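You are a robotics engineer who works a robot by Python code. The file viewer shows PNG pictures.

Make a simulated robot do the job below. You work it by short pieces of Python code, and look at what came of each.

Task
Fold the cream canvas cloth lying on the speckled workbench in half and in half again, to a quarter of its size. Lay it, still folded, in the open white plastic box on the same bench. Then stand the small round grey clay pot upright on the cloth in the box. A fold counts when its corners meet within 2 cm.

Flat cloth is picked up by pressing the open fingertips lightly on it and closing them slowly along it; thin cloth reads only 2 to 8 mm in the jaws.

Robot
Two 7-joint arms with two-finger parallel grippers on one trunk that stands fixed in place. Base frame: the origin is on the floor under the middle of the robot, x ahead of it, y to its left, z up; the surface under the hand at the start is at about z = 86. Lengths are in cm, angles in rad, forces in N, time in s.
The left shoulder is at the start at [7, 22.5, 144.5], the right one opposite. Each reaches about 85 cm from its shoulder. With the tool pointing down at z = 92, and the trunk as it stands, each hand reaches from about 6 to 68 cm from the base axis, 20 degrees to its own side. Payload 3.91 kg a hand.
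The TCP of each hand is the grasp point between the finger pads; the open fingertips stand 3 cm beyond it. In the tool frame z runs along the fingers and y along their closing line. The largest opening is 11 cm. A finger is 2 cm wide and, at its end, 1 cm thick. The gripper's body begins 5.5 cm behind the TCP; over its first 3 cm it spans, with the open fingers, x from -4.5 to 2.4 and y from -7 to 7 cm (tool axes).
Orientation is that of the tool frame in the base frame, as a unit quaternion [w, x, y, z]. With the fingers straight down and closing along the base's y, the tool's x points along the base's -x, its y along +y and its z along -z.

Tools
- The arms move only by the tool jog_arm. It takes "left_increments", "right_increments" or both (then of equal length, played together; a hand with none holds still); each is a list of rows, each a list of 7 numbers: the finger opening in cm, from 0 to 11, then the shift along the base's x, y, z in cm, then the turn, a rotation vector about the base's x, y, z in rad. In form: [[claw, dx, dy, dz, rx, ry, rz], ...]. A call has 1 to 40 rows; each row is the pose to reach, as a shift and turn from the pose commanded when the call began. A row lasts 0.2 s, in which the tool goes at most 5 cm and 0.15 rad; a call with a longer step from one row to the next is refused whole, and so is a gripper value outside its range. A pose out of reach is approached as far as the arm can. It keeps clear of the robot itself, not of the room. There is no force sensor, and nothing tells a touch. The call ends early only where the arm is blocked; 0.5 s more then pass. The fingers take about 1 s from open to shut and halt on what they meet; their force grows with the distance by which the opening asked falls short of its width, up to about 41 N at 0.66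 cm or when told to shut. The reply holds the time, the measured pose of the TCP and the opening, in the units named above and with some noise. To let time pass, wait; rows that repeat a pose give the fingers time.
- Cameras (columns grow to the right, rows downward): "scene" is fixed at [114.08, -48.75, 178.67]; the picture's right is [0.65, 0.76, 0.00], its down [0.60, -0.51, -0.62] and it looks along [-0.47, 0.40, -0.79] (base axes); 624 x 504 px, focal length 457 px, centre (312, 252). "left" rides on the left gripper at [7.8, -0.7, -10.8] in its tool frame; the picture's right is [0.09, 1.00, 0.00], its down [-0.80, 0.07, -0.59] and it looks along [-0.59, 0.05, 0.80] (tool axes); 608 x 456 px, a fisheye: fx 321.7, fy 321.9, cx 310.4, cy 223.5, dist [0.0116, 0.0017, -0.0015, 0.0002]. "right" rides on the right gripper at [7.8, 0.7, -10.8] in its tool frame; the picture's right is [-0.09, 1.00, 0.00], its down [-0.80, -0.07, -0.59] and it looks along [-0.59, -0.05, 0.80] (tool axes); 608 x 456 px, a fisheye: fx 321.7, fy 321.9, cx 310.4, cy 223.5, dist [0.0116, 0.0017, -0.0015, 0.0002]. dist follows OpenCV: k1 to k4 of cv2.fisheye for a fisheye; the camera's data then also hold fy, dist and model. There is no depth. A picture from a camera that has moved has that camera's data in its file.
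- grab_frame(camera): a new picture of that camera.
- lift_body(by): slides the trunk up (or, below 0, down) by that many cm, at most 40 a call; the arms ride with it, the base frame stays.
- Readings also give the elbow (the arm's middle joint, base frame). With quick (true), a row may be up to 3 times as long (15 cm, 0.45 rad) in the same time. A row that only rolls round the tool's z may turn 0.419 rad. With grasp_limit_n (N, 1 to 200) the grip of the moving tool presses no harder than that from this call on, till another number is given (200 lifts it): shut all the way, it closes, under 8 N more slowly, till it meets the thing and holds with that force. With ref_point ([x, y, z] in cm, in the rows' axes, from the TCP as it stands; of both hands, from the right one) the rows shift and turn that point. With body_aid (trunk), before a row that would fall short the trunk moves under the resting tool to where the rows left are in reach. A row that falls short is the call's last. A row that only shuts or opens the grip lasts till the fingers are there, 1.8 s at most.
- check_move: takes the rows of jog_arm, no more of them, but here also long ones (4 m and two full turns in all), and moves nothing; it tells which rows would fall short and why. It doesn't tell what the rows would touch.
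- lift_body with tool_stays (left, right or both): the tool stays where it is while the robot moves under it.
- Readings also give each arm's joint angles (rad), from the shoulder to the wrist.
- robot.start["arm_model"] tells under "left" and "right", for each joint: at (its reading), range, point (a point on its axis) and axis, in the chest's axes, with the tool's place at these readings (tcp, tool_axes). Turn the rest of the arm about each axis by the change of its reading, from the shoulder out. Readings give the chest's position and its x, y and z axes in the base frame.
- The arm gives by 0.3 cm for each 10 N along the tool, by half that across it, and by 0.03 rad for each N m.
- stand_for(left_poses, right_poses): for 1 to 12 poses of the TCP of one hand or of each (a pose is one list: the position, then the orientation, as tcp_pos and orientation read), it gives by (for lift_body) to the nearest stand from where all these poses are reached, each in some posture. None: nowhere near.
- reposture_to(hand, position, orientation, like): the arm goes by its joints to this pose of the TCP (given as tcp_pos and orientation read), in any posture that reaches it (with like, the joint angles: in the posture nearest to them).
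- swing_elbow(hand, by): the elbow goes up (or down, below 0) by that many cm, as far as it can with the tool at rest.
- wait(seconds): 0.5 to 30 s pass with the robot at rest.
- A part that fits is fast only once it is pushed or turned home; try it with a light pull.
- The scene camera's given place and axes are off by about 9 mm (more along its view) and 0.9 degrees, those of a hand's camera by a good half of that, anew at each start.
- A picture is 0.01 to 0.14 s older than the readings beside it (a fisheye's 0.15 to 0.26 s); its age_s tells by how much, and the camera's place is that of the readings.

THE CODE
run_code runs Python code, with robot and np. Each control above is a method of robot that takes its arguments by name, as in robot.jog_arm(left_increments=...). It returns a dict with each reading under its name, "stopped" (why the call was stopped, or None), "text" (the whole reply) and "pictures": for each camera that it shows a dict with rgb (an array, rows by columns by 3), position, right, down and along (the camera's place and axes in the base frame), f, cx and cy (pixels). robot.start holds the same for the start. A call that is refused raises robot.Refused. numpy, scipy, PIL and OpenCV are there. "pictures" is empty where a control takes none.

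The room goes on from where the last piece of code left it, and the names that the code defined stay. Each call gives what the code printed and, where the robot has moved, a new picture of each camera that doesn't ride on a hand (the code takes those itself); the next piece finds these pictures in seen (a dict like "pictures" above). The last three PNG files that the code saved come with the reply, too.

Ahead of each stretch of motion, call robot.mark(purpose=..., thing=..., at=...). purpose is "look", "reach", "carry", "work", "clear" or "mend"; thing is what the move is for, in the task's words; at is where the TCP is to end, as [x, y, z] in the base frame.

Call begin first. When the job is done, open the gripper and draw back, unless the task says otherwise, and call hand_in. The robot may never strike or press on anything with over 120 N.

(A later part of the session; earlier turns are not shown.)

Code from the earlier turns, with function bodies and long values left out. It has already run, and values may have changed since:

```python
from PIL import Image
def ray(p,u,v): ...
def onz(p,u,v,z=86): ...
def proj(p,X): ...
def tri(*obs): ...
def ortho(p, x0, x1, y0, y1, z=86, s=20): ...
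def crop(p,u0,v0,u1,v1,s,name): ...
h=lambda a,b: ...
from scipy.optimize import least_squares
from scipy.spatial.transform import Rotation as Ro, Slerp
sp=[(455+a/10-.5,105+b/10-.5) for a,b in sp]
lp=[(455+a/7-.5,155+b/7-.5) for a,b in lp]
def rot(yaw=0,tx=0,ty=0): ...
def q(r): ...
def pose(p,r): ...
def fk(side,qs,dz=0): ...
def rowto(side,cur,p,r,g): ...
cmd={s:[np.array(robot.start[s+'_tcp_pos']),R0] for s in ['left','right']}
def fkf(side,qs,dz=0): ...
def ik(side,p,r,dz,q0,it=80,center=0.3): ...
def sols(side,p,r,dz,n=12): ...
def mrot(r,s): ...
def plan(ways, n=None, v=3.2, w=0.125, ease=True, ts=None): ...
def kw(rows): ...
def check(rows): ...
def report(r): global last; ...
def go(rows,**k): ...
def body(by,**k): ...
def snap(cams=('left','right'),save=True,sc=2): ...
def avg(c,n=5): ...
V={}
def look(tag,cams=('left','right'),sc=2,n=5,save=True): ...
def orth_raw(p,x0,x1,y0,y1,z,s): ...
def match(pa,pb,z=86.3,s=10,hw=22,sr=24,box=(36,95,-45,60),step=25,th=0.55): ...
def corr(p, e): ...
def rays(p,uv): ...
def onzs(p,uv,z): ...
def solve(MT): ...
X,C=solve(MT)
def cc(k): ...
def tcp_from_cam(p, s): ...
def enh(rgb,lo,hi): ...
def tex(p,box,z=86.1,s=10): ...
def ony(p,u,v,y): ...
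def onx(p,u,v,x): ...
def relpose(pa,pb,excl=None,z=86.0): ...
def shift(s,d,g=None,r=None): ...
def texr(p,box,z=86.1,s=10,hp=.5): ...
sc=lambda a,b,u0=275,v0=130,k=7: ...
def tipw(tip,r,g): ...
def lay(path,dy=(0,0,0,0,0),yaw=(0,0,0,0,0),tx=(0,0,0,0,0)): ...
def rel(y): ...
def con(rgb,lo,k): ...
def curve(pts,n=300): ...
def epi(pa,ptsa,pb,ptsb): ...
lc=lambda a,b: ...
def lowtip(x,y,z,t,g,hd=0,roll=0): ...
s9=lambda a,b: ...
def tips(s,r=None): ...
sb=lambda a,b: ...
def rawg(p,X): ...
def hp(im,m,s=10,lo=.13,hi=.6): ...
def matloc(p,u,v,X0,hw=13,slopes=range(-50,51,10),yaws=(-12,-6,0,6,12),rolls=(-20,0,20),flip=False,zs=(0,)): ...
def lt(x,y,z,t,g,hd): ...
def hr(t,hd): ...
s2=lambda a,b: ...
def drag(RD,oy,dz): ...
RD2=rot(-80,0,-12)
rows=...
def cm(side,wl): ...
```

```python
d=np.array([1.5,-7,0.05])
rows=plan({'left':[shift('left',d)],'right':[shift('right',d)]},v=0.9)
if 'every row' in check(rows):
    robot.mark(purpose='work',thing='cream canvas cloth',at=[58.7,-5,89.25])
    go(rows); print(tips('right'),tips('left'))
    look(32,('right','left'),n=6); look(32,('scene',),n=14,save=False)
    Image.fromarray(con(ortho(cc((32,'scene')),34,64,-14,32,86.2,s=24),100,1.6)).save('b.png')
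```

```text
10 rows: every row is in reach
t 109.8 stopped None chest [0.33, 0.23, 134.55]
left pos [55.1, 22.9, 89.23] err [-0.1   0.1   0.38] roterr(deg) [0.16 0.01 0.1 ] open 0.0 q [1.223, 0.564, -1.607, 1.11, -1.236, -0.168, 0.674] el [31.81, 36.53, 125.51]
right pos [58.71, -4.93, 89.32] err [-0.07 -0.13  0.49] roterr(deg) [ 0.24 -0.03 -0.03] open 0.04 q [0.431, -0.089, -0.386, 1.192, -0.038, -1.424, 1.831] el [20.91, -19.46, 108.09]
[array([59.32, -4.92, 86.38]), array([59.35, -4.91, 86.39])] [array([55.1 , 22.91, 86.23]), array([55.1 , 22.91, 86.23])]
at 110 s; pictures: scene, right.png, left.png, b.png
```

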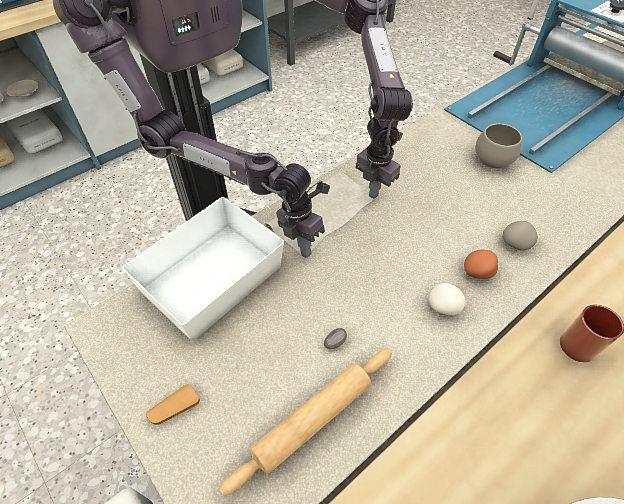

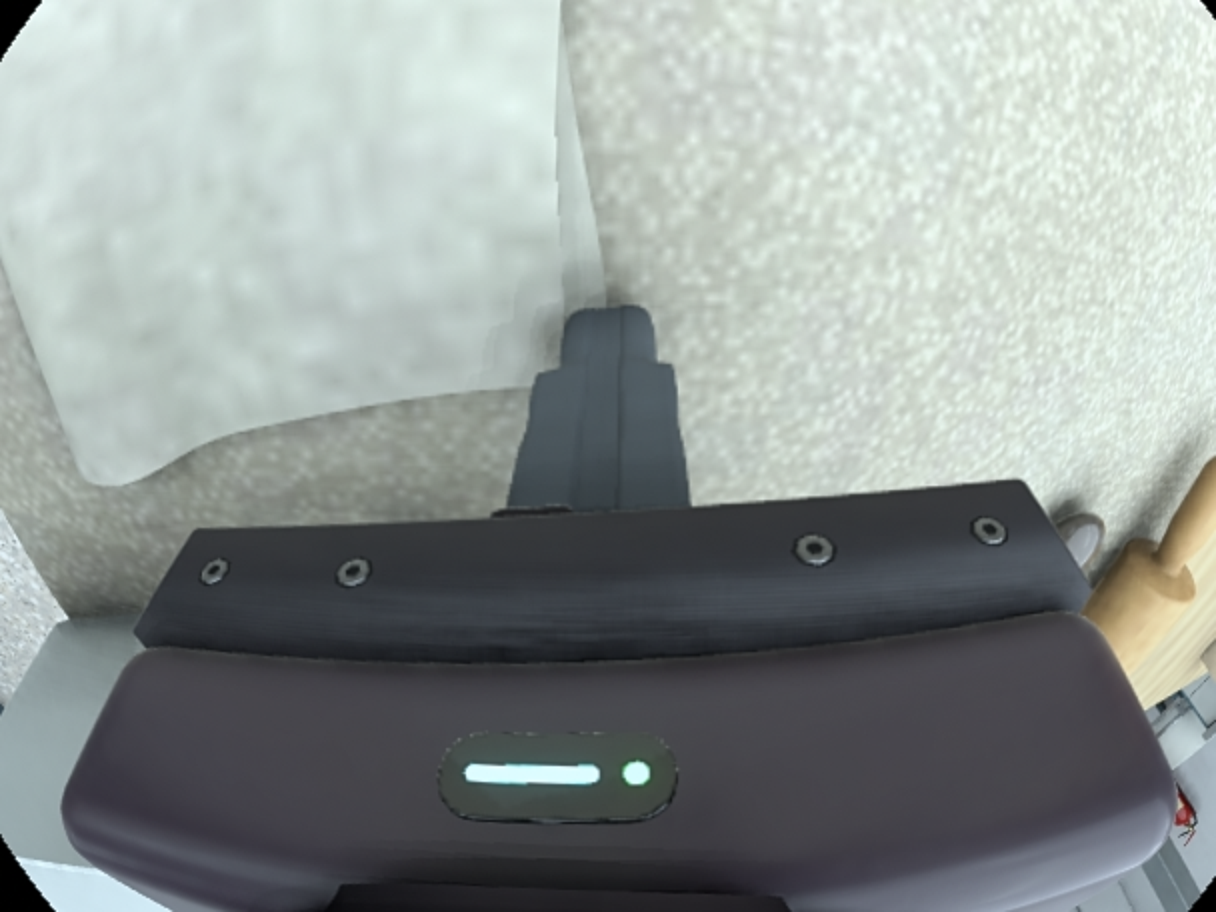

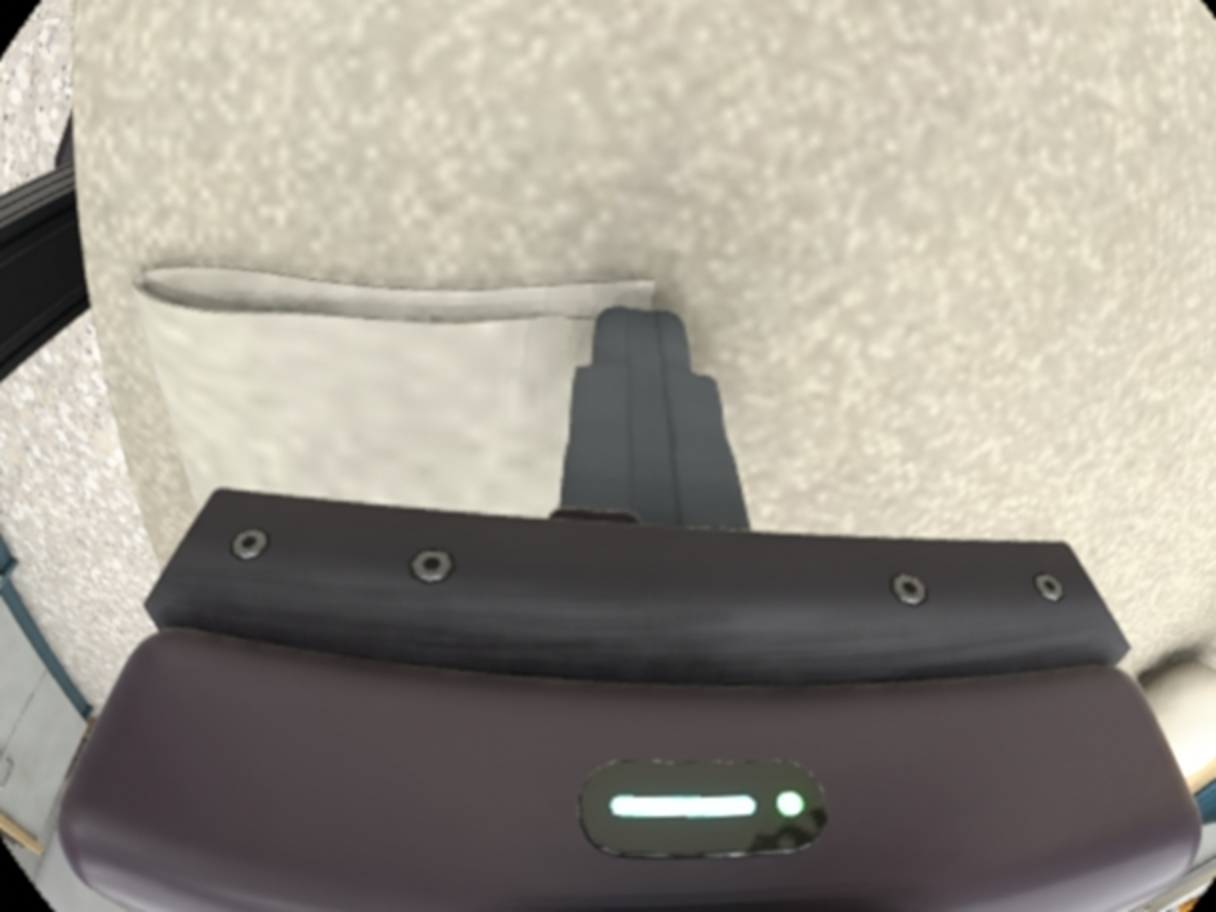

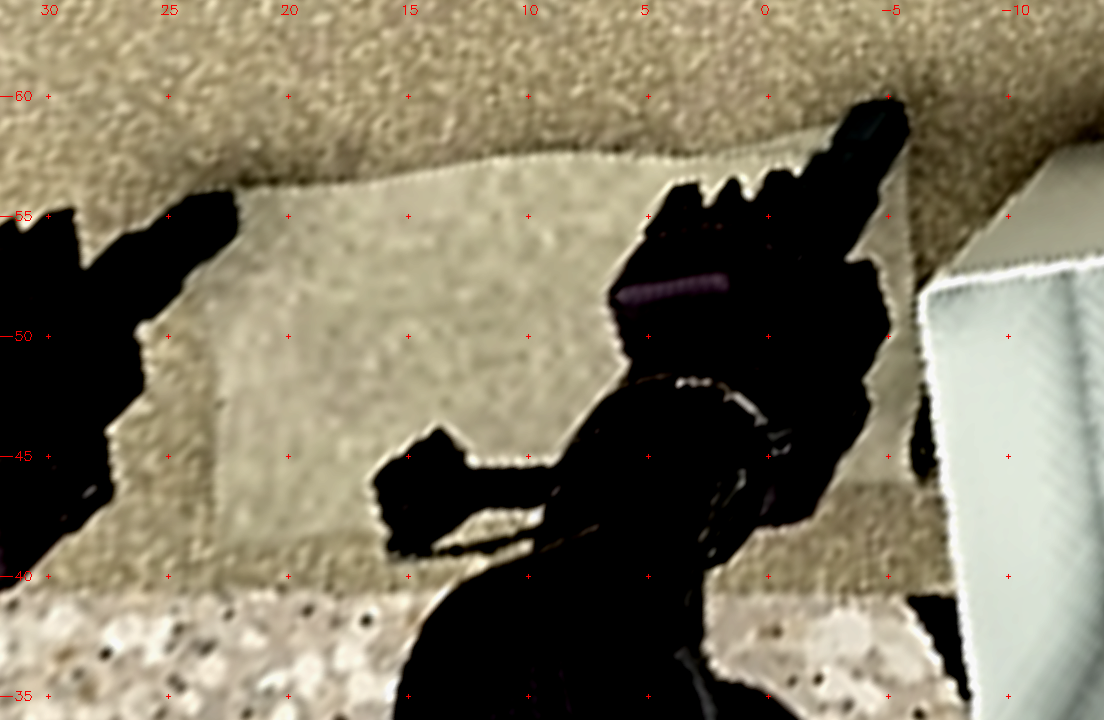

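```python
S0=C[0,'scene']; L0=C[0,'left']
def fitrim(obs,x0):
    def f(c): return np.concatenate([np.linalg.norm(onzs(p,np.array(pts),c[3])[:,:2]-c[:2],axis=1)-c[2] for p,pts in obs])
    s=least_squares(f,x0); return s.x,np.abs(s.fun).max()
RIM,e=fitrim([(S0,sp),(L0,lp)],[67,63,5,94]); print(RIM,e)
def potgrip(c,hd,lean,side,slope=20,depth=2.6,rr=None,flip=False):
    # c: rim centre; hd: heading of the fingers; side +1: wall left of the heading
    rr=rr or RIM[2]
    H=np.array([np.cos(np.radians(hd)),np.sin(np.radians(hd)),0]); N=side*np.array([-H[1],H[0],0])
    dn=np.array([0,0,-1])*np.cos(np.radians(slope))+N*np.sin(np.radians(slope))   # down the wall
    z=dn*np.cos(np.radians(lean))+H*np.sin(np.radians(lean)); y=np.cross(dn,H); y*=np.sign(np.dot(np.cross(y,z),-dn))*(-1 if flip else 1)
    x=np.cross(y,z); r=Ro.from_matrix(np.stack([x,y,z],1))
    tip=np.array(c)+N*rr+dn*depth+H*depth*np.tan(np.radians(lean))*.5
    return tip-3*z,r
pc=[RIM[0],RIM[1],RIM[3]]
for lean in [35,48]:
  for side in [1,-1]:
    for flip in [False,True]:
      for dz in [-10,-22]:
        p,r=potgrip(pc,35,lean,side,flip=flip); a=sols('left',p,r,dz,6)
        best=[]
        for hd in [-45,-65,-85]:
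            p2,r2=potgrip([50.5,-24,RIM[3]+1],hd,lean,side,flip=flip); b=sols('left',p2,r2,dz,5)
            best.append((hd,round(b[0][1],2),b[0][2].round().tolist()) if b else (hd,None))
        print(lean,side,flip,dz,(round(a[0][1],2),a[0][0]) if a else None,best)
```

```text
[67.19 62.41  5.16 94.98] 0.17367153971977878
35 1 False -10 (np.float64(0.22), array([1.25, 0.45, 2.23, 0.26, 0.37, 0.41, 0.87])) [(-45, np.float64(0.07), [19.0, 11.0, 110.0]), (-65, np.float64(0.3), [34.0, 17.0, 122.0]), (-85, np.float64(0.26), [34.0, 16.0, 124.0])]
35 1 False -22 (np.float64(0.66), array([ 1.02,  0.87, -0.59,  0.69, -0.72, -0.92, -2.07])) [(-45, np.float64(0.23), [36.0, 15.0, 117.0]), (-65, np.float64(0.31), [34.0, 18.0, 110.0]), (-85, np.float64(0.33), [36.0, 18.0, 117.0])]
35 1 True -10 (np.float64(0.32), array([ 0.93,  0.65, -0.44,  0.35, -0.23, -0.75,  0.63])) [(-45, np.float64(0.26), [33.0, 16.0, 120.0]), (-65, np.float64(0.31), [34.0, 18.0, 121.0]), (-85, np.float64(0.27), [34.0, 17.0, 123.0])]
35 1 True -22 (np.float64(0.58), array([ 1.07,  0.32,  0.6 ,  0.61,  0.85, -0.71, -1.08])) [(-45, np.float64(0.23), [36.0, 15.0, 117.0]), (-65, np.float64(0.33), [36.0, 18.0, 118.0]), (-85, np.float64(0.33), [36.0, 18.0, 118.0])]
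35 -1 False -10 (np.float64(0.26), array([ 1.22,  0.67, -1.96,  0.3 , -0.33,  0.38, -0.72])) [(-45, np.float64(0.25), [34.0, 16.0, 123.0]), (-65, np.float64(0.27), [35.0, 17.0, 124.0]), (-85, None)]
35 -1 False -22 (np.float64(0.67), array([ 1.47,  0.94, -1.7 ,  0.7 , -0.69,  0.13, -0.97])) [(-45, None), (-65, np.float64(0.32), [37.0, 18.0, 122.0]), (-85, None)]
35 -1 True -10 (np.float64(0.36), array([ 0.95,  0.38,  0.84,  0.39,  0.02, -0.77, -0.23])) [(-45, np.float64(0.26), [32.0, 16.0, 120.0]), (-65, np.float64(0.28), [34.0, 17.0, 122.0]), (-85, np.float64(0.19), [34.0, 14.0, 125.0])]
35 -1 True -22 (np.float64(0.62), array([ 1.34,  0.93, -1.37,  0.66, -0.78,  0.01,  1.97])) [(-45, np.float64(0.29), [36.0, 17.0, 115.0]), (-65, np.float64(0.33), [36.0, 18.0, 118.0]), (-85, np.float64(0.29), [37.0, 17.0, 120.0])]
48 1 False -10 (np.float64(0.6), array([ 0.73,  0.78, -0.66,  0.64, -0.17, -0.61, -2.22])) [(-45, np.float64(0.38), [33.0, 20.0, 120.0]), (-65, np.float64(0.13), [18.0, 13.0, 108.0]), (-85, np.float64(0.35), [35.0, 19.0, 124.0])]
48 1 False -22 (np.float64(0.84), array([ 1.42,  1.07, -1.72,  0.94, -0.63, -0.51, -1.37])) [(-45, np.float64(0.43), [32.0, 21.0, 106.0]), (-65, np.float64(0.49), [34.0, 23.0, 109.0]), (-85, np.float64(0.44), [37.0, 22.0, 120.0])]
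48 1 True -10 (np.float64(0.61), array([ 0.69,  0.75, -0.52,  0.64, -0.11, -0.63,  0.78])) [(-45, np.float64(0.39), [33.0, 20.0, 120.0]), (-65, np.float64(0.43), [33.0, 21.0, 120.0]), (-85, np.float64(0.37), [34.0, 19.0, 121.0])]
48 1 True -22 (np.float64(0.99), array([ 0.56,  0.7 ,  0.01,  1.02, -0.06, -0.95,  0.33])) [(-45, np.float64(0.41), [36.0, 21.0, 114.0]), (-65, np.float64(0.49), [36.0, 23.0, 115.0]), (-85, np.float64(0.46), [36.0, 22.0, 115.0])]
48 -1 False -10 (np.float64(0.6), array([ 1.12,  0.84, -1.72,  0.63, -0.17, -0.02, -0.85])) [(-45, np.float64(0.36), [32.0, 19.0, 119.0]), (-65, np.float64(0.4), [30.0, 20.0, 115.0]), (-85, None)]
48 -1 False -22 (np.float64(0.87), array([ 1.38,  1.07, -1.69,  0.99, -0.41, -0.14, -0.9 ])) [(-45, np.float64(0.37), [32.0, 20.0, 106.0]), (-65, np.float64(0.47), [36.0, 22.0, 116.0]), (-85, np.float64(0.46), [36.0, 22.0, 116.0])]
48 -1 True -10 (np.float64(0.58), array([ 0.98,  0.83, -1.31,  0.62, -0.25, -0.07,  1.99])) [(-45, np.float64(0.37), [31.0, 19.0, 116.0]), (-65, np.float64(0.41), [32.0, 21.0, 118.0]), (-85, np.float64(0.36), [34.0, 19.0, 121.0])]
48 -1 True -22 (np.float64(0.93), array([ 1.17,  1.07, -1.32,  0.97, -0.48, -0.2 ,  2.07])) [(-45, np.float64(0.4), [34.0, 20.0, 110.0]), (-65, np.float64(0.47), [35.0, 23.0, 112.0]), (-85, np.float64(0.45), [36.0, 22.0, 115.0])]
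at 110 s; pictures: none, as the robot has not moved
```

```python
RF=rot(-174.4)
opts=[]
for mid,end in [(rot(-110,0,-10),rot(-174.4,0,-10)),(rot(-110,0,-10),RF),(rot(-55,0,-10),rot(5.6,0,-10))]:
    rows=plan({'left':[tipw([55.2,22.8,88.2],rot(-81.5,0,0),0),tipw([55,28,94],rot(-85,0,-3),2),tipw([54,42,100],rot(-95,0,-8),4)],
           'right':[tipw([59.4,-4.8,88.2],RD2,0),tipw([56,-2,96],mid,2),tipw([50.5,5,99],end,6.4)]})
    check(rows); opts.append(rows)
```

```text
18 rows: every row is in reach
18 rows: every row is in reach
16 rows: every row is in reach
at 110 s; pictures: scene
```

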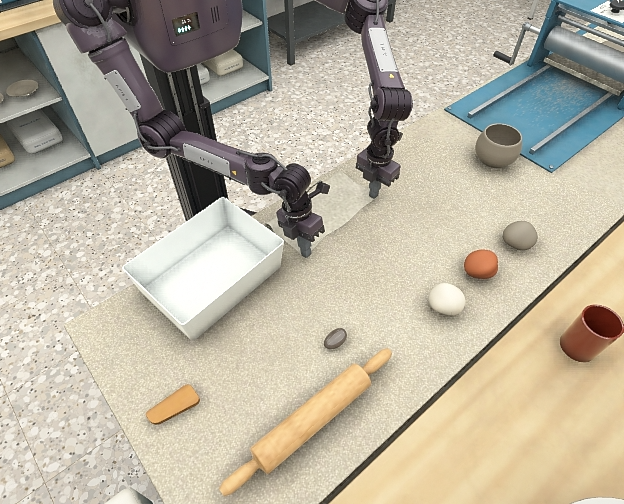

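```python
import inspect
print(opts[1].keys() if hasattr(opts[1],'keys') else type(opts[1]))
for k,v in opts[1].items():
    print(k,len(v)); print(np.round(np.array(v),2))
```

```text
dict_keys(['left', 'right'])
left 18
[[ 0.    0.    0.    1.37  0.   -0.   -0.  ]
 [ 0.04 -0.01  0.08  3.13  0.   -0.   -0.  ]
 [ 0.34 -0.05  0.75  4.64  0.   -0.01 -0.01]
 [ 0.84 -0.13  1.9   5.88  0.   -0.02 -0.02]
 [ 1.39 -0.22  3.28  6.91  0.   -0.03 -0.04]
 [ 1.86 -0.32  4.66  7.79  0.   -0.05 -0.05]
 [ 2.15 -0.41  5.86  8.6   0.   -0.06 -0.07]
 [ 2.42 -0.5   7.06  9.38  0.   -0.07 -0.08]
 [ 2.68 -0.6   8.28 10.14  0.   -0.08 -0.1 ]
 [ 2.92 -0.71  9.53 10.87  0.   -0.08 -0.11]
 [ 3.15 -0.82 10.82 11.55  0.01 -0.09 -0.13]
 [ 3.37 -0.94 12.13 12.18  0.01 -0.1  -0.15]
 [ 3.55 -1.06 13.48 12.74  0.01 -0.11 -0.16]
 [ 3.71 -1.19 14.86 13.22  0.01 -0.12 -0.18]
 [ 3.84 -1.33 16.27 13.62  0.01 -0.13 -0.2 ]
 [ 3.94 -1.47 17.72 13.92  0.01 -0.13 -0.22]
 [ 3.99 -1.57 18.75 14.07  0.02 -0.14 -0.23]
 [ 4.   -1.62 19.2  14.12  0.02 -0.14 -0.24]]
right 18
[[ 0.    0.    0.    1.29  0.    0.   -0.  ]
 [ 0.03 -0.06  0.04  3.25  0.    0.   -0.01]
 [ 0.3  -0.53  0.41  5.32  0.02  0.   -0.08]
 [ 0.75 -1.31  1.03  7.2   0.04  0.01 -0.19]
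 [ 1.29 -2.2   1.78  8.75  0.07  0.02 -0.33]
 [ 1.81 -3.02  2.52  9.83  0.09  0.03 -0.46]
 [ 2.23 -3.62  3.15 10.42  0.11  0.04 -0.57]
 [ 2.65 -4.17  3.77 10.91  0.12  0.05 -0.68]
 [ 3.06 -4.71  4.39 11.36  0.13  0.06 -0.79]
 [ 3.48 -5.24  5.03 11.76  0.14  0.07 -0.89]
 [ 3.89 -5.75  5.68 12.12  0.14  0.08 -1.  ]
 [ 4.31 -6.23  6.34 12.43  0.15  0.09 -1.11]
 [ 4.72 -6.7   7.01 12.69  0.16  0.1  -1.21]
 [ 5.14 -7.14  7.69 12.89  0.16  0.12 -1.32]
 [ 5.56 -7.55  8.38 13.04  0.17  0.13 -1.43]
 [ 5.98 -7.93  9.08 13.13  0.17  0.14 -1.53]
 [ 6.27 -8.18  9.58 13.16  0.17  0.16 -1.61]
 [ 6.4  -8.28  9.8  13.17  0.17  0.16 -1.64]]
at 110 s; pictures: none, as the robot has not moved
```

```python
robot.mark(purpose='reach',thing='cream canvas cloth',at=[50.5,5,102])
r=go(opts[1])
look(33)
sc=avg('scene',5); V[33,'scene']=sc
Image.fromarray(con(ortho(cc((33,'scene')),35,70,-15,32,z=86.5,s=20),60,1.4) if False else ortho(cc((33,'scene')),35,70,-15,32,z=86.5,s=20)).save('o.png')
```

```text
t 114.5 stopped None chest [0.56, 0.29, 134.49]
left pos [53.77, 41.97, 103.15] err [ 0.19 -0.03  0.18] roterr(deg) [ 0.07 -0.03 -0.19] open 4.54 q [1.445, 1.114, -1.553, 1.405, -1.33, -0.084, 0.188] el [21.93, 48.55, 132.61]
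right pos [50.54, 4.38, 101.74] err [ 0.04 -0.62 -0.26] roterr(deg) [-0.22 -0.13  1.05] open 6.38 q [0.602, -0.148, -0.806, 1.361, 0.822, -2.019, 3.018] el [24.83, -16.53, 111.07]
at 114 s; pictures: scene, left.png, right.png, o.png
```

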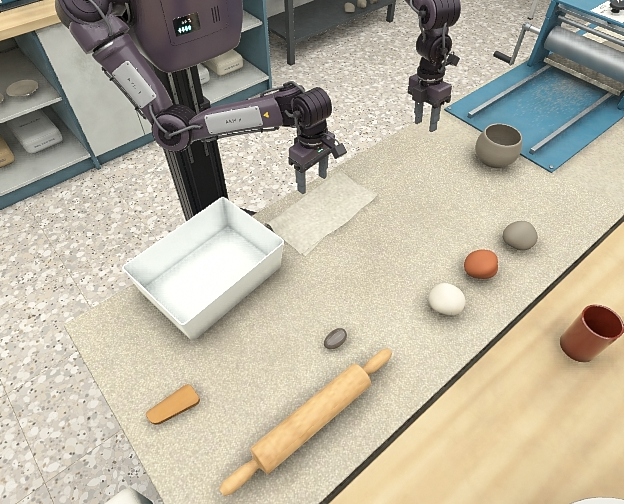

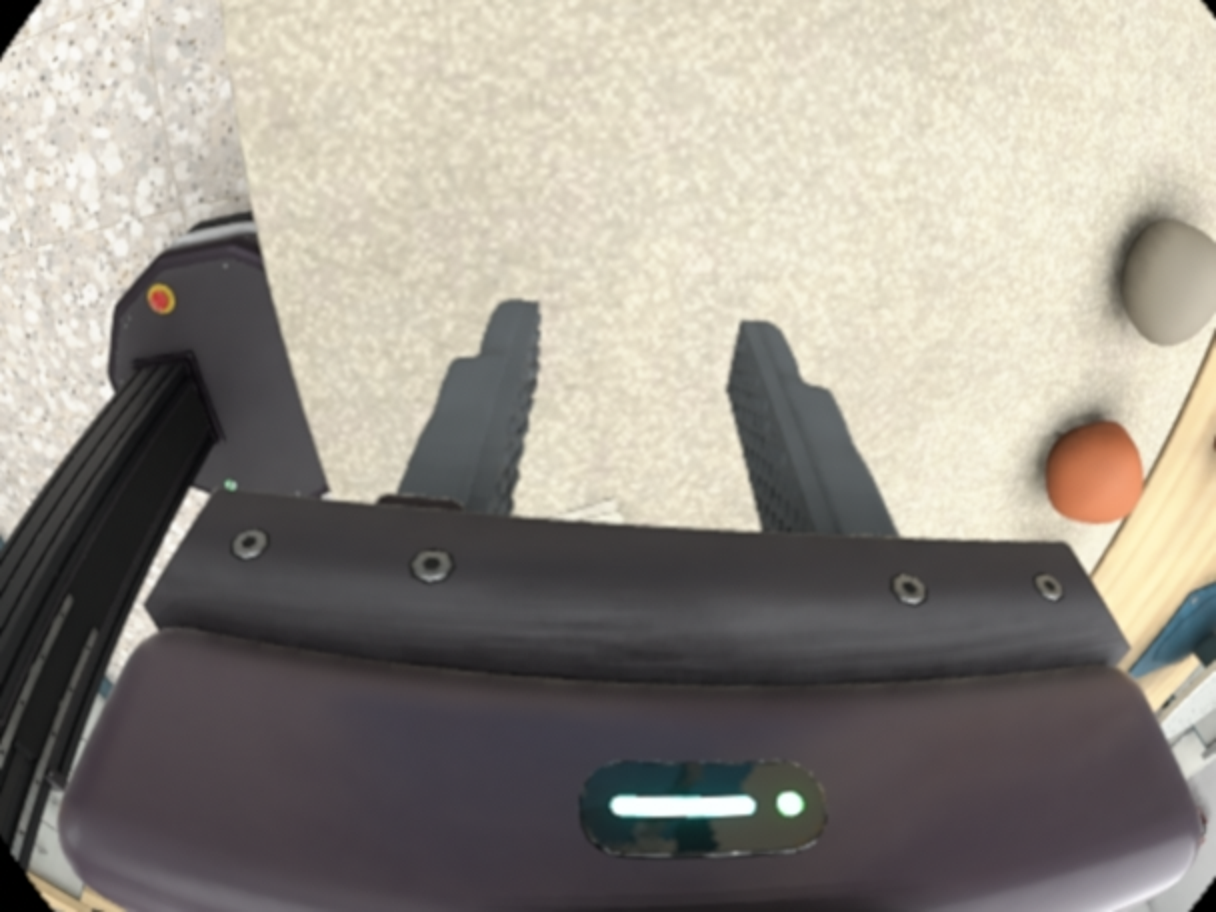

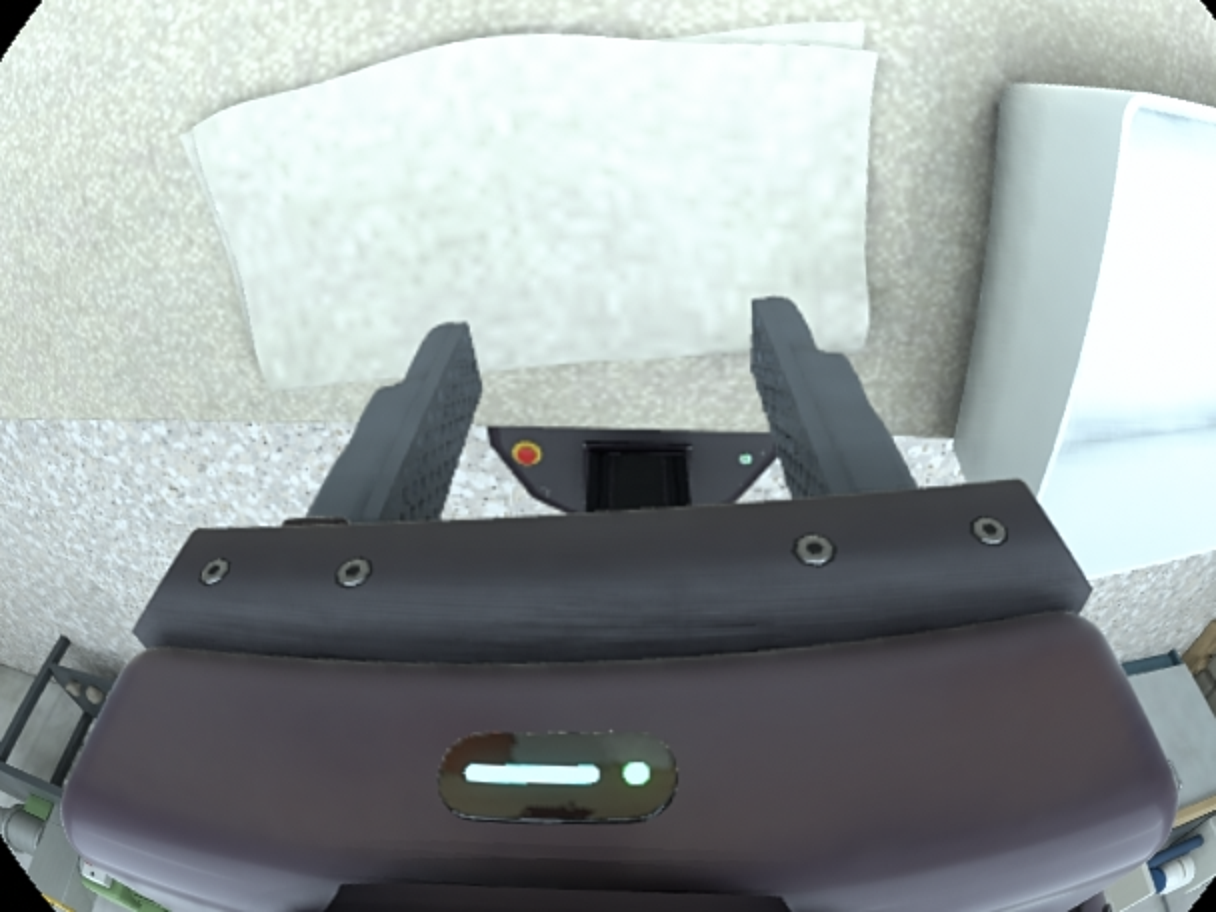

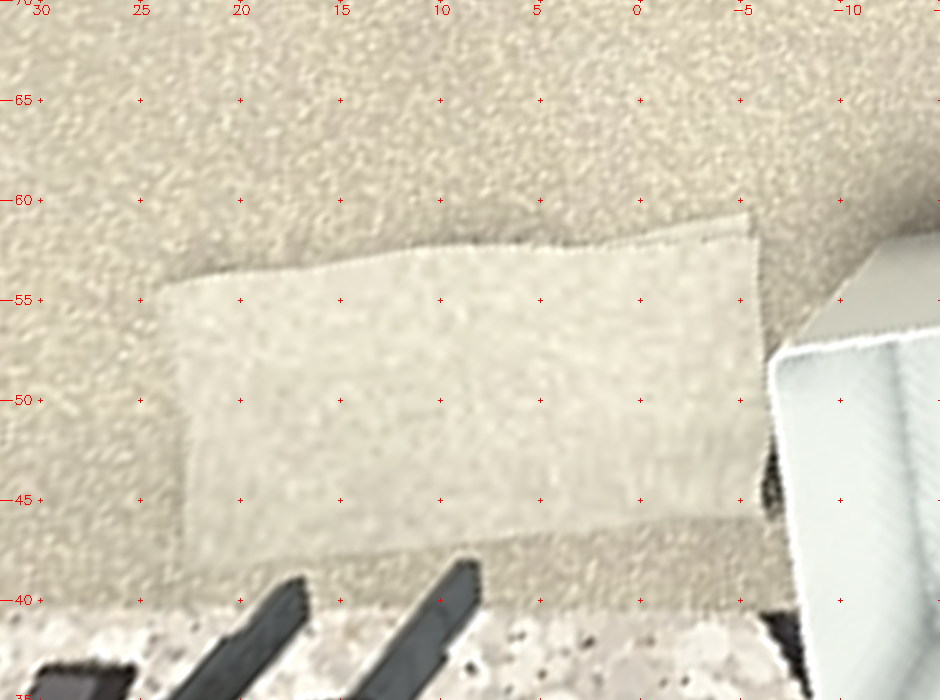

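```python
p=cc((33,'right'))
Image.fromarray(ortho(p,35,65,-12,30,z=86.4,s=26)).save('o.png')
for nm,uv,z in [('L top',(193,127),86.5),('L bot',(181,137),86.1),('R top',(877,52),86.5),('R bot',(863,21),86.1),('spineL',(266,388),86.5),('spineR',(866,349),86.5),('mid free',(540,34),86.8)]:
    print(nm,np.round(onz(p,h(*uv),z),2))
am=robot.start['arm_model']['right']
print(am.keys() if hasattr(am,'keys') else type(am))
for j in am['joints'] if 'joints' in am else []:
    print(j)
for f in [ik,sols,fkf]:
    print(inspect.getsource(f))
```

```text
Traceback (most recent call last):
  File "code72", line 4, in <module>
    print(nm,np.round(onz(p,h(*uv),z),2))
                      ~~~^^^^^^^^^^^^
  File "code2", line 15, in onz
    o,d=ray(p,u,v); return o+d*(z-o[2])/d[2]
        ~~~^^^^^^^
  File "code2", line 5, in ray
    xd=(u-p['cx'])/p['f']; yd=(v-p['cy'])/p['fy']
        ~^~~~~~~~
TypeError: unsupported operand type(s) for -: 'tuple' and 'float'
at 114 s; pictures: o.png
```

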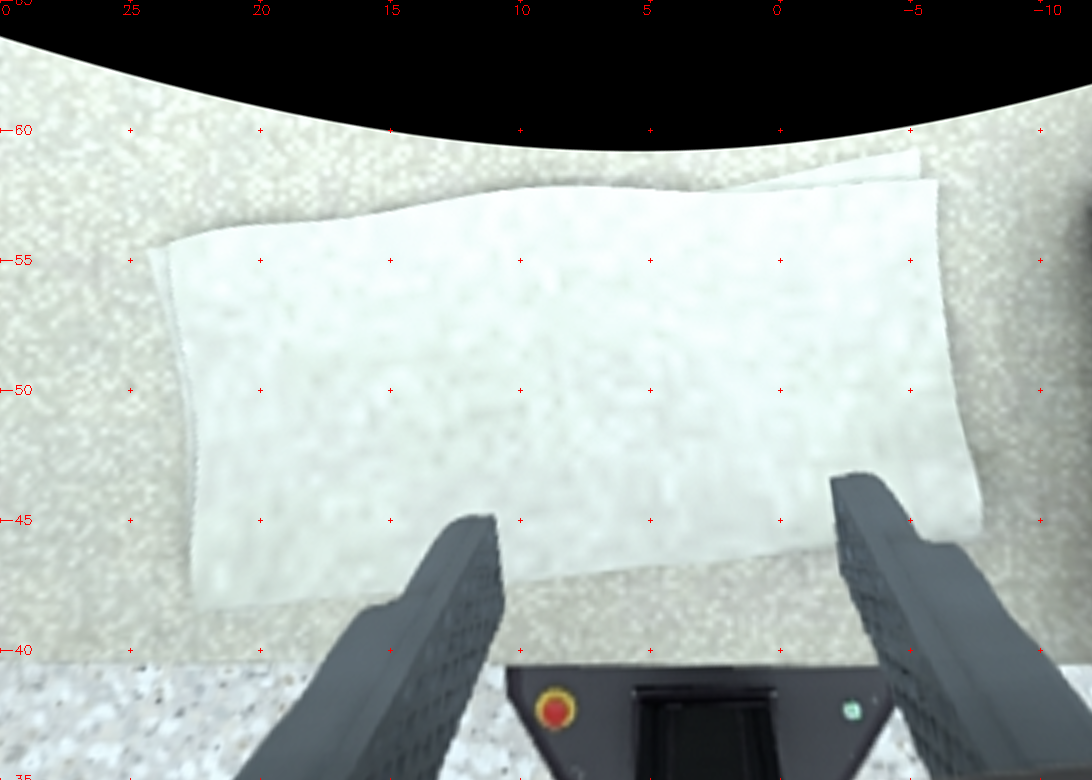

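```python
for nm,uv,z in [('L top',(193,127),86.5),('L bot',(181,137),86.1),('R top',(877,52),86.5),('R bot',(863,21),86.1),('spineL',(266,388),86.8),('spineR',(866,349),86.8),('mid free',(540,34),86.8)]:
    print(nm,np.round(onz(p,*h(*uv),z),2))
am=robot.start['arm_model']['right']
print(am)
```

```text
L top [55.67 23.39 86.5 ]
L bot [55.29 24.5  86.1 ]
R top [58.12 -5.99 86.5 ]
R bot [59.34 -5.4  86.1 ]
spineL [41.9  22.39 86.8 ]
spineR [44.63 -7.73 86.8 ]
mid free [57.83  7.26 86.8 ]
{'at': [0.69307, -0.24801, 0.24278, 1.18962, -0.92886, -2.00399, 0.84596], 'range': [[-1.15192, 2.96706], [-0.40143, 2.56563], [-2.56563, 2.56563], [0.03491, 2.51327], [-1.46608, 1.46608], [-2.00713, 2.00713], [-3.00197, 3.00197]], 'point': [[6.31, -15.68, 0.03], [6.31, -22.68, 0.02], [11.91, -20.47, -6.66], [26.56, -15.76, -21.1], [54.42, -18.7, -15.48], [58.9, -13.62, -12.28], [58.96, -13.61, -17.78]], 'axis': [[0.0, -1.0, -0.0013], [-0.7662, 0.0008, -0.6426], [0.6229, 0.2463, -0.7425], [-0.0311, -0.9406, -0.3382], [0.2874, 0.3156, -0.9043], [0.7481, -0.6636, 0.0062], [0.0098, 0.0018, -1.0]], 'slides': [False, False, False, False, False, False, False], 'tcp': [59.09, -13.58, -31.28], 'tool_axes': [[-1.0, 0.0008, -0.0098], [0.0008, 1.0, 0.0018], [0.0098, 0.0018, -1.0]]}
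at 114 s; pictures: none, as the robot has not moved
```

```python
np.set_printoptions(suppress=True,precision=2,linewidth=170)
C=np.array([50.2,8.4,85.8])
print(cm('right',[tipw([50.2,8.4,92],rot(-174.4),6.4),tipw(C,rot(-174.4),6.4)]))
def chain(side,q0,wl,n=6,center=0.3):
    x=np.array(q0,float); a,b,_,_=fkf(side,x,-10); p0=a; r0=Ro.from_matrix(b)
    for p1,r1,_ in wl:
        worst=0
        for k in range(1,n+1):
            t=k/n; pp=p0+(p1-p0)*t; rr=Ro.from_rotvec((r1*r0.inv()).as_rotvec()*t)*r0
            x,e,m,el=ik(side,pp,rr,-10,x,it=25,center=center); worst=max(worst,e)
        print('  ',np.round(p1,1),'q',x,'err %.2f margin %.2f'%(worst,m),'el',el)
        p0,r0=p1,r1
for s_ in sols('right',*tipw(C,rot(-174.4),6.4)[:2],-10,n=30): print(s_[0],round(s_[1],2),s_[2])
print('box')
for s_ in sols('right',*tipw([50.9,-31.5,88],rot(-172.5),6.4)[:2],-10,n=30): print(s_[0],round(s_[1],2),s_[2])
```

```text
right hand would fall short: row 1, 2 (row 1: the arm would meet the robot's body; short by 5.1 cm and 0.0 rad; another posture of the arm reaches the last pose; with body_aid the robot looks for a place from which the rows are in reach)
[ 1.16 -0.25 -1.56  0.6  -1.29 -0.31 -0.87] 0.15 [ 33.17 -13.26 123.  ]
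[ 0.69 -0.27 -0.53  0.77 -1.06 -1.4  -1.62] 0.14 [ 26.49 -13.72 113.38]
[ 0.5  -0.29 -0.49  0.99 -0.47 -1.55 -2.21] 0.11 [ 22.22 -13.17 110.33]
box
[ 1.41  0.83 -1.9   1.36 -1.11 -0.02 -1.15] 0.36 [ 28.28 -43.36 130.3 ]
[ 0.24  0.08  0.11  1.49  0.3  -1.75  2.59] 0.26 [ 15.92 -25.15 105.9 ]
[ 0.29  0.14 -0.06  1.42  0.85 -1.78  2.18] 0.23 [ 17.44 -26.74 106.61]
[ 0.37 -0.03  0.5   1.37 -1.07 -1.8  -2.68] 0.21 [ 19.46 -22.56 107.13]
[ 1.66 -0.31  2.34  1.42  0.84  0.18  0.29] 0.09 [ 36.03 -14.85 135.67]
[ 0.25  0.02  0.27  1.5  -0.26 -1.75  3.  ] 0.0 [ 16.14 -23.73 105.88]
at 114 s; pictures: scene
```

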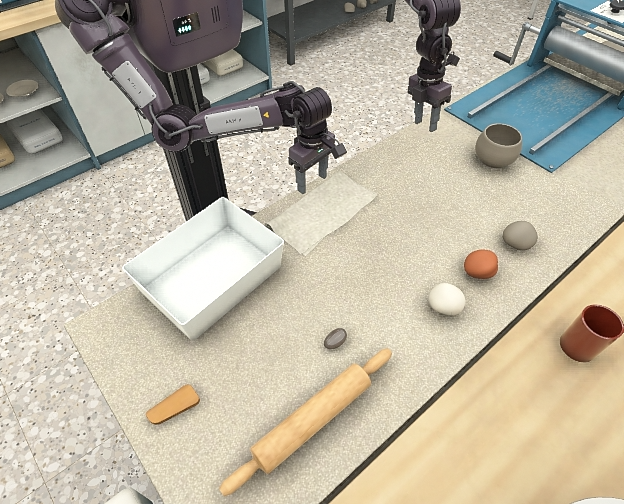

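```python
qn=np.array([0.602,-0.148,-0.806,1.361,0.822,-2.0,3.0])
RP=rot(-174.4)
for yaw in (-174.4,5.6):
  for tz in (99,):
    pT,rT,_=tipw([50.2,7.5,tz],rot(yaw),6.4)
    x,e,m,el=ik('right',pT,rT,-10,[1.25,-0.11,-1.77,0.91,-1.25,-0.15,-0.64 if yaw<0 else 2.4])
    print(yaw,tz,x,e,m,el)
    for t in np.linspace(0,1,11):
        a,b,pts,_=fkf('right',qn+(x-qn)*t,-10)
        print('  %.1f'%t,'tips',a+3*b[:,2],'z-axis',b[:,2],'cam',a+b@[7.8,.7,-10.8],'el',pts[3])
    if yaw<0: QU=x.copy()
chain('right',QU,[tipw(C,RP,0),tipw([50.2,8.4,102],RP,0),tipw([50.2,10,98],RP,0),tipw([51.3,-2,87.5],RP,0),tipw([51,-2,111],RP,0),tipw([49,-17,111],RP,0),tipw([49,-17,99],RP,0),tipw([50.8,-30,88],RP,0)])
```

```text
-174.4 99 [ 1.72 -0.16 -2.05  1.14 -1.16  0.34 -0.33] 3.00540469234687e-14 0.2410729342382981 [ 36.12 -16.03 138.04]
  0.0 tips [50.59  3.96 99.05] z-axis [ 0.03 -0.   -1.  ] cam [ 58.02   4.33 113.06] el [ 24.81 -16.71 110.99]
  0.1 tips [ 57.21   6.57 103.38] z-axis [ 0.38 -0.1  -0.92] cam [ 57.76  12.85 117.94] el [ 27.16 -16.51 113.03]
  0.2 tips [ 61.87  11.71 108.75] z-axis [ 0.67 -0.05 -0.74] cam [ 54.12  20.01 119.84] el [ 29.27 -16.34 115.29]
  0.3 tips [ 63.54  18.56 113.39] z-axis [ 0.83  0.12 -0.54] cam [ 49.55  23.96 118.59] el [ 31.13 -16.2  117.74]
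  0.4 tips [ 62.25  25.59 115.65] z-axis [ 0.85  0.34 -0.41] cam [ 46.43  24.34 115.6 ] el [ 32.72 -16.09 120.35]
  0.5 tips [ 59.02  30.97 114.7 ] z-axis [ 0.74  0.55 -0.38] cam [ 45.91  22.23 112.79] el [ 34.03 -16.   123.1 ]
  0.6 tips [ 55.3   33.14 110.88] z-axis [ 0.58  0.66 -0.48] cam [ 47.65  19.24 111.29] el [ 35.05 -15.95 125.97]
  0.7 tips [ 52.36  31.28 105.6 ] z-axis [ 0.4   0.64 -0.65] cam [ 50.53  16.5  111.07] el [ 35.78 -15.92 128.92]
  0.8 tips [ 50.78  25.54 100.83] z-axis [ 0.25  0.5  -0.83] cam [ 53.55  14.06 111.43] el [ 36.2  -15.93 131.94]
  0.9 tips [50.33 17.04 98.33] z-axis [ 0.12  0.26 -0.96] cam [ 56.13  11.29 111.93] el [ 36.32 -15.96 134.98]
  1.0 tips [50.2  7.5 99. ] z-axis [ 0. -0. -1.] cam [ 58.03   7.56 112.8 ] el [ 36.12 -16.03 138.04]
5.6 99 [ 1.66 -0.14 -1.95  1.1  -1.26  0.25  2.74] 2.876656200481457e-14 0.20856704785156888 [ 36.4  -16.59 136.29]
  0.0 tips [50.59  3.96 99.05] z-axis [ 0.03 -0.   -1.  ] cam [ 58.02   4.33 113.06] el [ 24.81 -16.71 110.99]
  0.1 tips [ 57.04   6.15 102.92] z-axis [ 0.36 -0.1  -0.93] cam [ 58.97  10.44 118.07] el [ 27.04 -16.59 112.89]
  0.2 tips [ 61.79  10.77 107.74] z-axis [ 0.64 -0.07 -0.77] cam [ 57.63  16.95 121.75] el [ 29.06 -16.5  115.  ]
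  0.3 tips [ 63.86  17.07 111.91] z-axis [ 0.81  0.08 -0.59] cam [ 54.41  22.83 123.29] el [ 30.86 -16.42 117.28]
  0.4 tips [ 63.19  23.64 113.98] z-axis [ 0.84  0.29 -0.46] cam [ 50.21  27.03 122.46] el [ 32.43 -16.37 119.71]
  0.5 tips [ 60.57  28.77 113.2 ] z-axis [ 0.76  0.48 -0.44] cam [ 46.08  28.78 119.68] el [ 33.75 -16.34 122.27]
  0.6 tips [ 57.21  30.99 109.83] z-axis [ 0.61  0.6  -0.52] cam [ 42.92  27.8  115.95] el [ 34.81 -16.34 124.94]
  0.7 tips [ 54.24  29.47 105.12] z-axis [ 0.44  0.59 -0.68] cam [ 41.18  24.32 112.51] el [ 35.62 -16.37 127.7 ]
  0.8 tips [ 52.23  24.3  100.79] z-axis [ 0.28  0.46 -0.84] cam [ 40.81  19.07 110.49] el [ 36.15 -16.42 130.53]
  0.9 tips [51.08 16.45 98.45] z-axis [ 0.14  0.24 -0.96] cam [ 41.39  13.1  110.56] el [ 36.42 -16.49 133.4 ]
  1.0 tips [50.2  7.5 99. ] z-axis [-0.  0. -1.] cam [ 42.37   7.44 112.8 ] el [ 36.4  -16.59 136.29]
   [50.2  8.4 88.8] q [ 1.3  -0.28 -1.96  0.7  -1.17  0.06 -0.63] err 0.00 margin 0.13 el [ 34.13 -12.61 126.2 ]
   [ 50.2   8.4 105. ] q [ 1.8  -0.18 -2.05  1.15 -1.18  0.41 -0.31] err 0.00 margin 0.22 el [ 35.64 -15.38 140.09]
   [ 50.2  10.  101. ] q [ 1.67 -0.25 -2.05  1.01 -1.18  0.35 -0.36] err 0.00 margin 0.15 el [ 35.55 -13.38 136.53]
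   [51.3 -2.  90.5] q [ 1.43  0.08 -2.01  1.12 -1.11  0.06 -0.58] err 0.00 margin 0.36 el [ 36.63 -23.14 129.52]
   [ 51.  -2. 114.] q [ 2.09  0.12 -2.12  1.49 -1.14  0.55 -0.33] err 0.00 margin 0.33 el [ 33.53 -24.51 148.47]
   [ 49. -17. 114.] q [ 2.18  0.56 -2.21  1.77 -1.19  0.44 -0.53] err 0.00 margin 0.28 el [ 29.28 -37.04 148.53]
   [ 49. -17. 102.] q [ 1.81  0.58 -2.11  1.69 -1.15  0.15 -0.59] err 0.00 margin 0.32 el [ 32.47 -37.62 139.72]
   [ 50.8 -30.   91. ] q [ 1.44  0.8  -1.95  1.38 -1.09 -0.01 -1.07] err 0.00 margin 0.38 el [ 28.94 -42.75 130.76]
at 114 s; pictures: none, as the robot has not moved
```

```python
pT,rT,_=tipw([50.2,8.0,99],RP,6.4)
robot.mark(purpose='reach',thing='cream canvas cloth',at=[float(v) for v in pT])
qq=rT.as_quat(); ori=[float(qq[3]),float(qq[0]),float(qq[1]),float(qq[2])]
try:
    r=robot.reposture_to(hand='right',position=[float(v) for v in pT],orientation=ori,like=[1.55,-0.17,-1.9,1.05,-1.27,0.15,-0.45])
    cmd['right']=[pT.copy(),rT]
    report(r); print(r['text'])
except robot.Refused as e: print('refused',e)
```

```text
t 119.4 stopped None chest [0.6, 0.4, 134.03]
left pos [53.76, 41.94, 103.12] err [ 0.18 -0.06  0.15] roterr(deg) [ 0.07 -0.03 -0.19] open 4.07 q [1.497, 1.117, -1.614, 1.417, -1.319, -0.063, 0.204] el [21.96, 48.27, 133.13]
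right pos [50.25, 8.11, 102.05] err [0.05 0.11 0.05] roterr(deg) [ 0.1   0.23 -0.21] open 6.38 q [1.695, -0.136, -1.97, 1.148, -1.232, 0.279, -0.358] el [36.36, -16.52, 137.27]
time: 119.4
left_tcp_pos: [53.76, 41.94, 103.12]
left_orientation: [0.047, 0.737, 0.673, 0.052]
left_opening: 4.07
left_joint angles: [1.497, 1.117, -1.614, 1.417, -1.319, -0.063, 0.204]
left_elbow: [21.96, 48.27, 133.13]
right_tcp_pos: [50.25, 8.11, 102.05]
right_orientation: [-0.001, 0.999, 0.047, -0.002]
right_opening: 6.38
right_joint angles: [1.695, -0.136, -1.97, 1.148, -1.232, 0.279, -0.358]
right_elbow: [36.36, -16.52, 137.27]
trunk travel left (down, up): [-84.0, 10.0]
chest position: [0.6, 0.4, 134.03]
chest axes: [[1.0, 0.0, -0.0045], [0.0, 1.0, -0.0023], [0.0045, 0.0023, 1.0]]
at 119 s; pictures: scene
```

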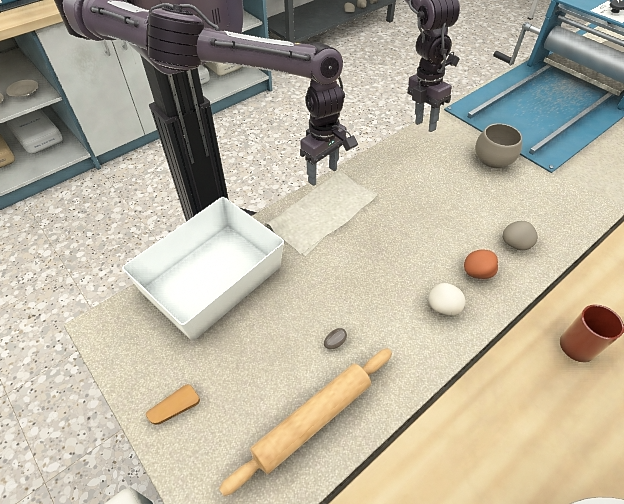

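```python
look(34,('right',))
p=cc((34,'right'))
Image.fromarray(ortho(p,35,65,-12,30,z=86.4,s=26)).save('o.png')
print(cm('right',[tipw([50.2,8.4,92],RP,6.4),tipw(C,RP,6.4),tipw([50.2,8.4,102],RP,0),tipw([50.2,10,98],RP,0),tipw([51.3,-2,87.5],RP,0),tipw([51,-2,111],RP,0),tipw([49,-17,111],RP,0),tipw([49,-17,99],RP,0),tipw([50.8,-30,88],RP,0)]))
```

```text
every row is in reach
at 119 s; pictures: scene, right.png, o.png
```

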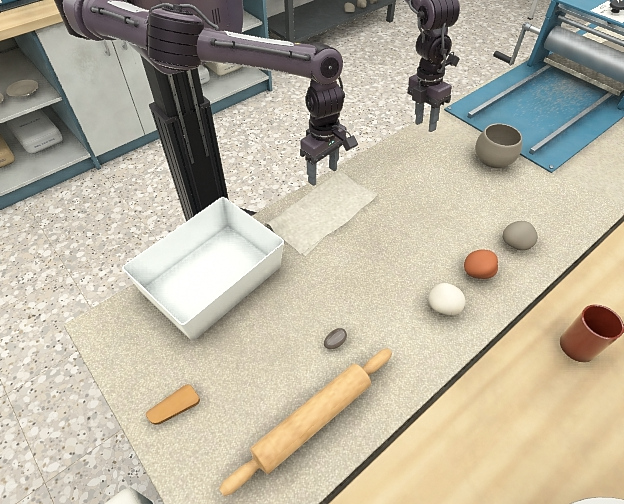

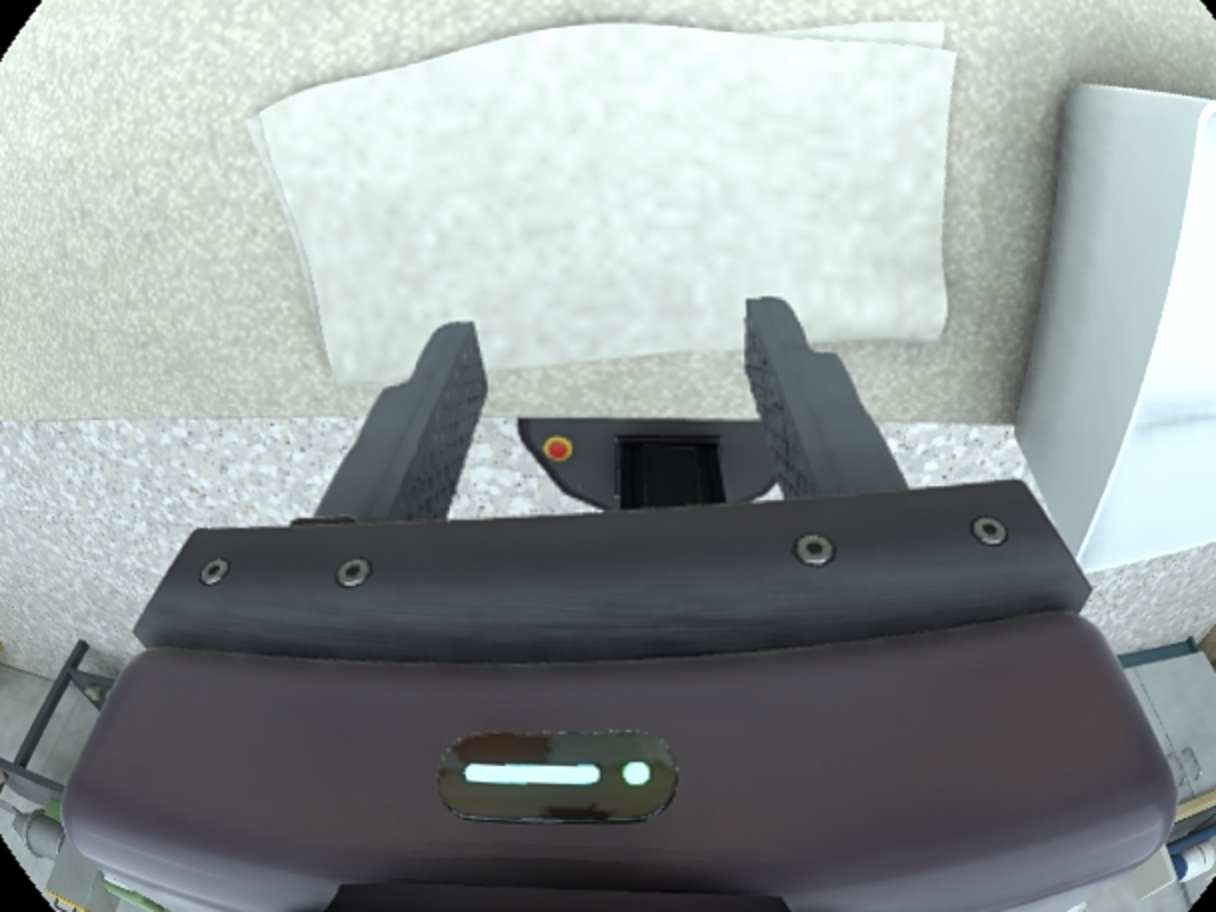

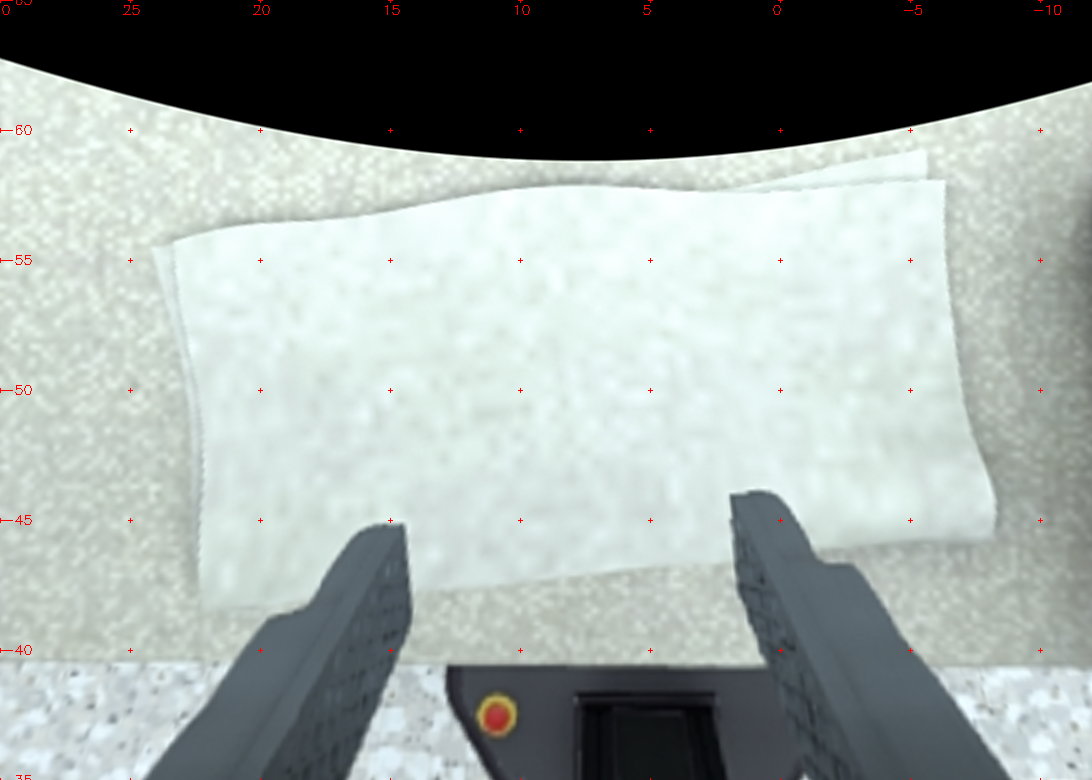

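```python
RP=rot(-174.3)
robot.mark(purpose='reach',thing='cream canvas cloth',at=[50.1,8.2,88.8])
rows=plan({'right':[tipw([50.05,8.18,87.6],RP,7.0)]},v=3.0)
r=go(rows)
look(35,('right',))
p=cc((35,'right'))
Image.fromarray(ortho(p,35,65,-12,30,z=86.4,s=26)).save('o.png')
```

```text
t 121.1 stopped None chest [0.61, 0.43, 134.02]
left pos [53.76, 41.95, 103.11] err [ 0.18 -0.05  0.14] roterr(deg) [ 0.07 -0.03 -0.19] open 4.07 q [1.497, 1.117, -1.614, 1.417, -1.319, -0.063, 0.204] el [21.96, 48.27, 133.13]
right pos [50.08, 8.15, 90.61] err [ 0.03 -0.03  0.01] roterr(deg) [-0.11 -0.12  0.26] open 7.0 q [1.461, -0.237, -2.117, 0.923, -1.08, 0.208, -0.429] el [35.61, -13.62, 129.62]
at 121 s; pictures: scene, right.png, o.png
```

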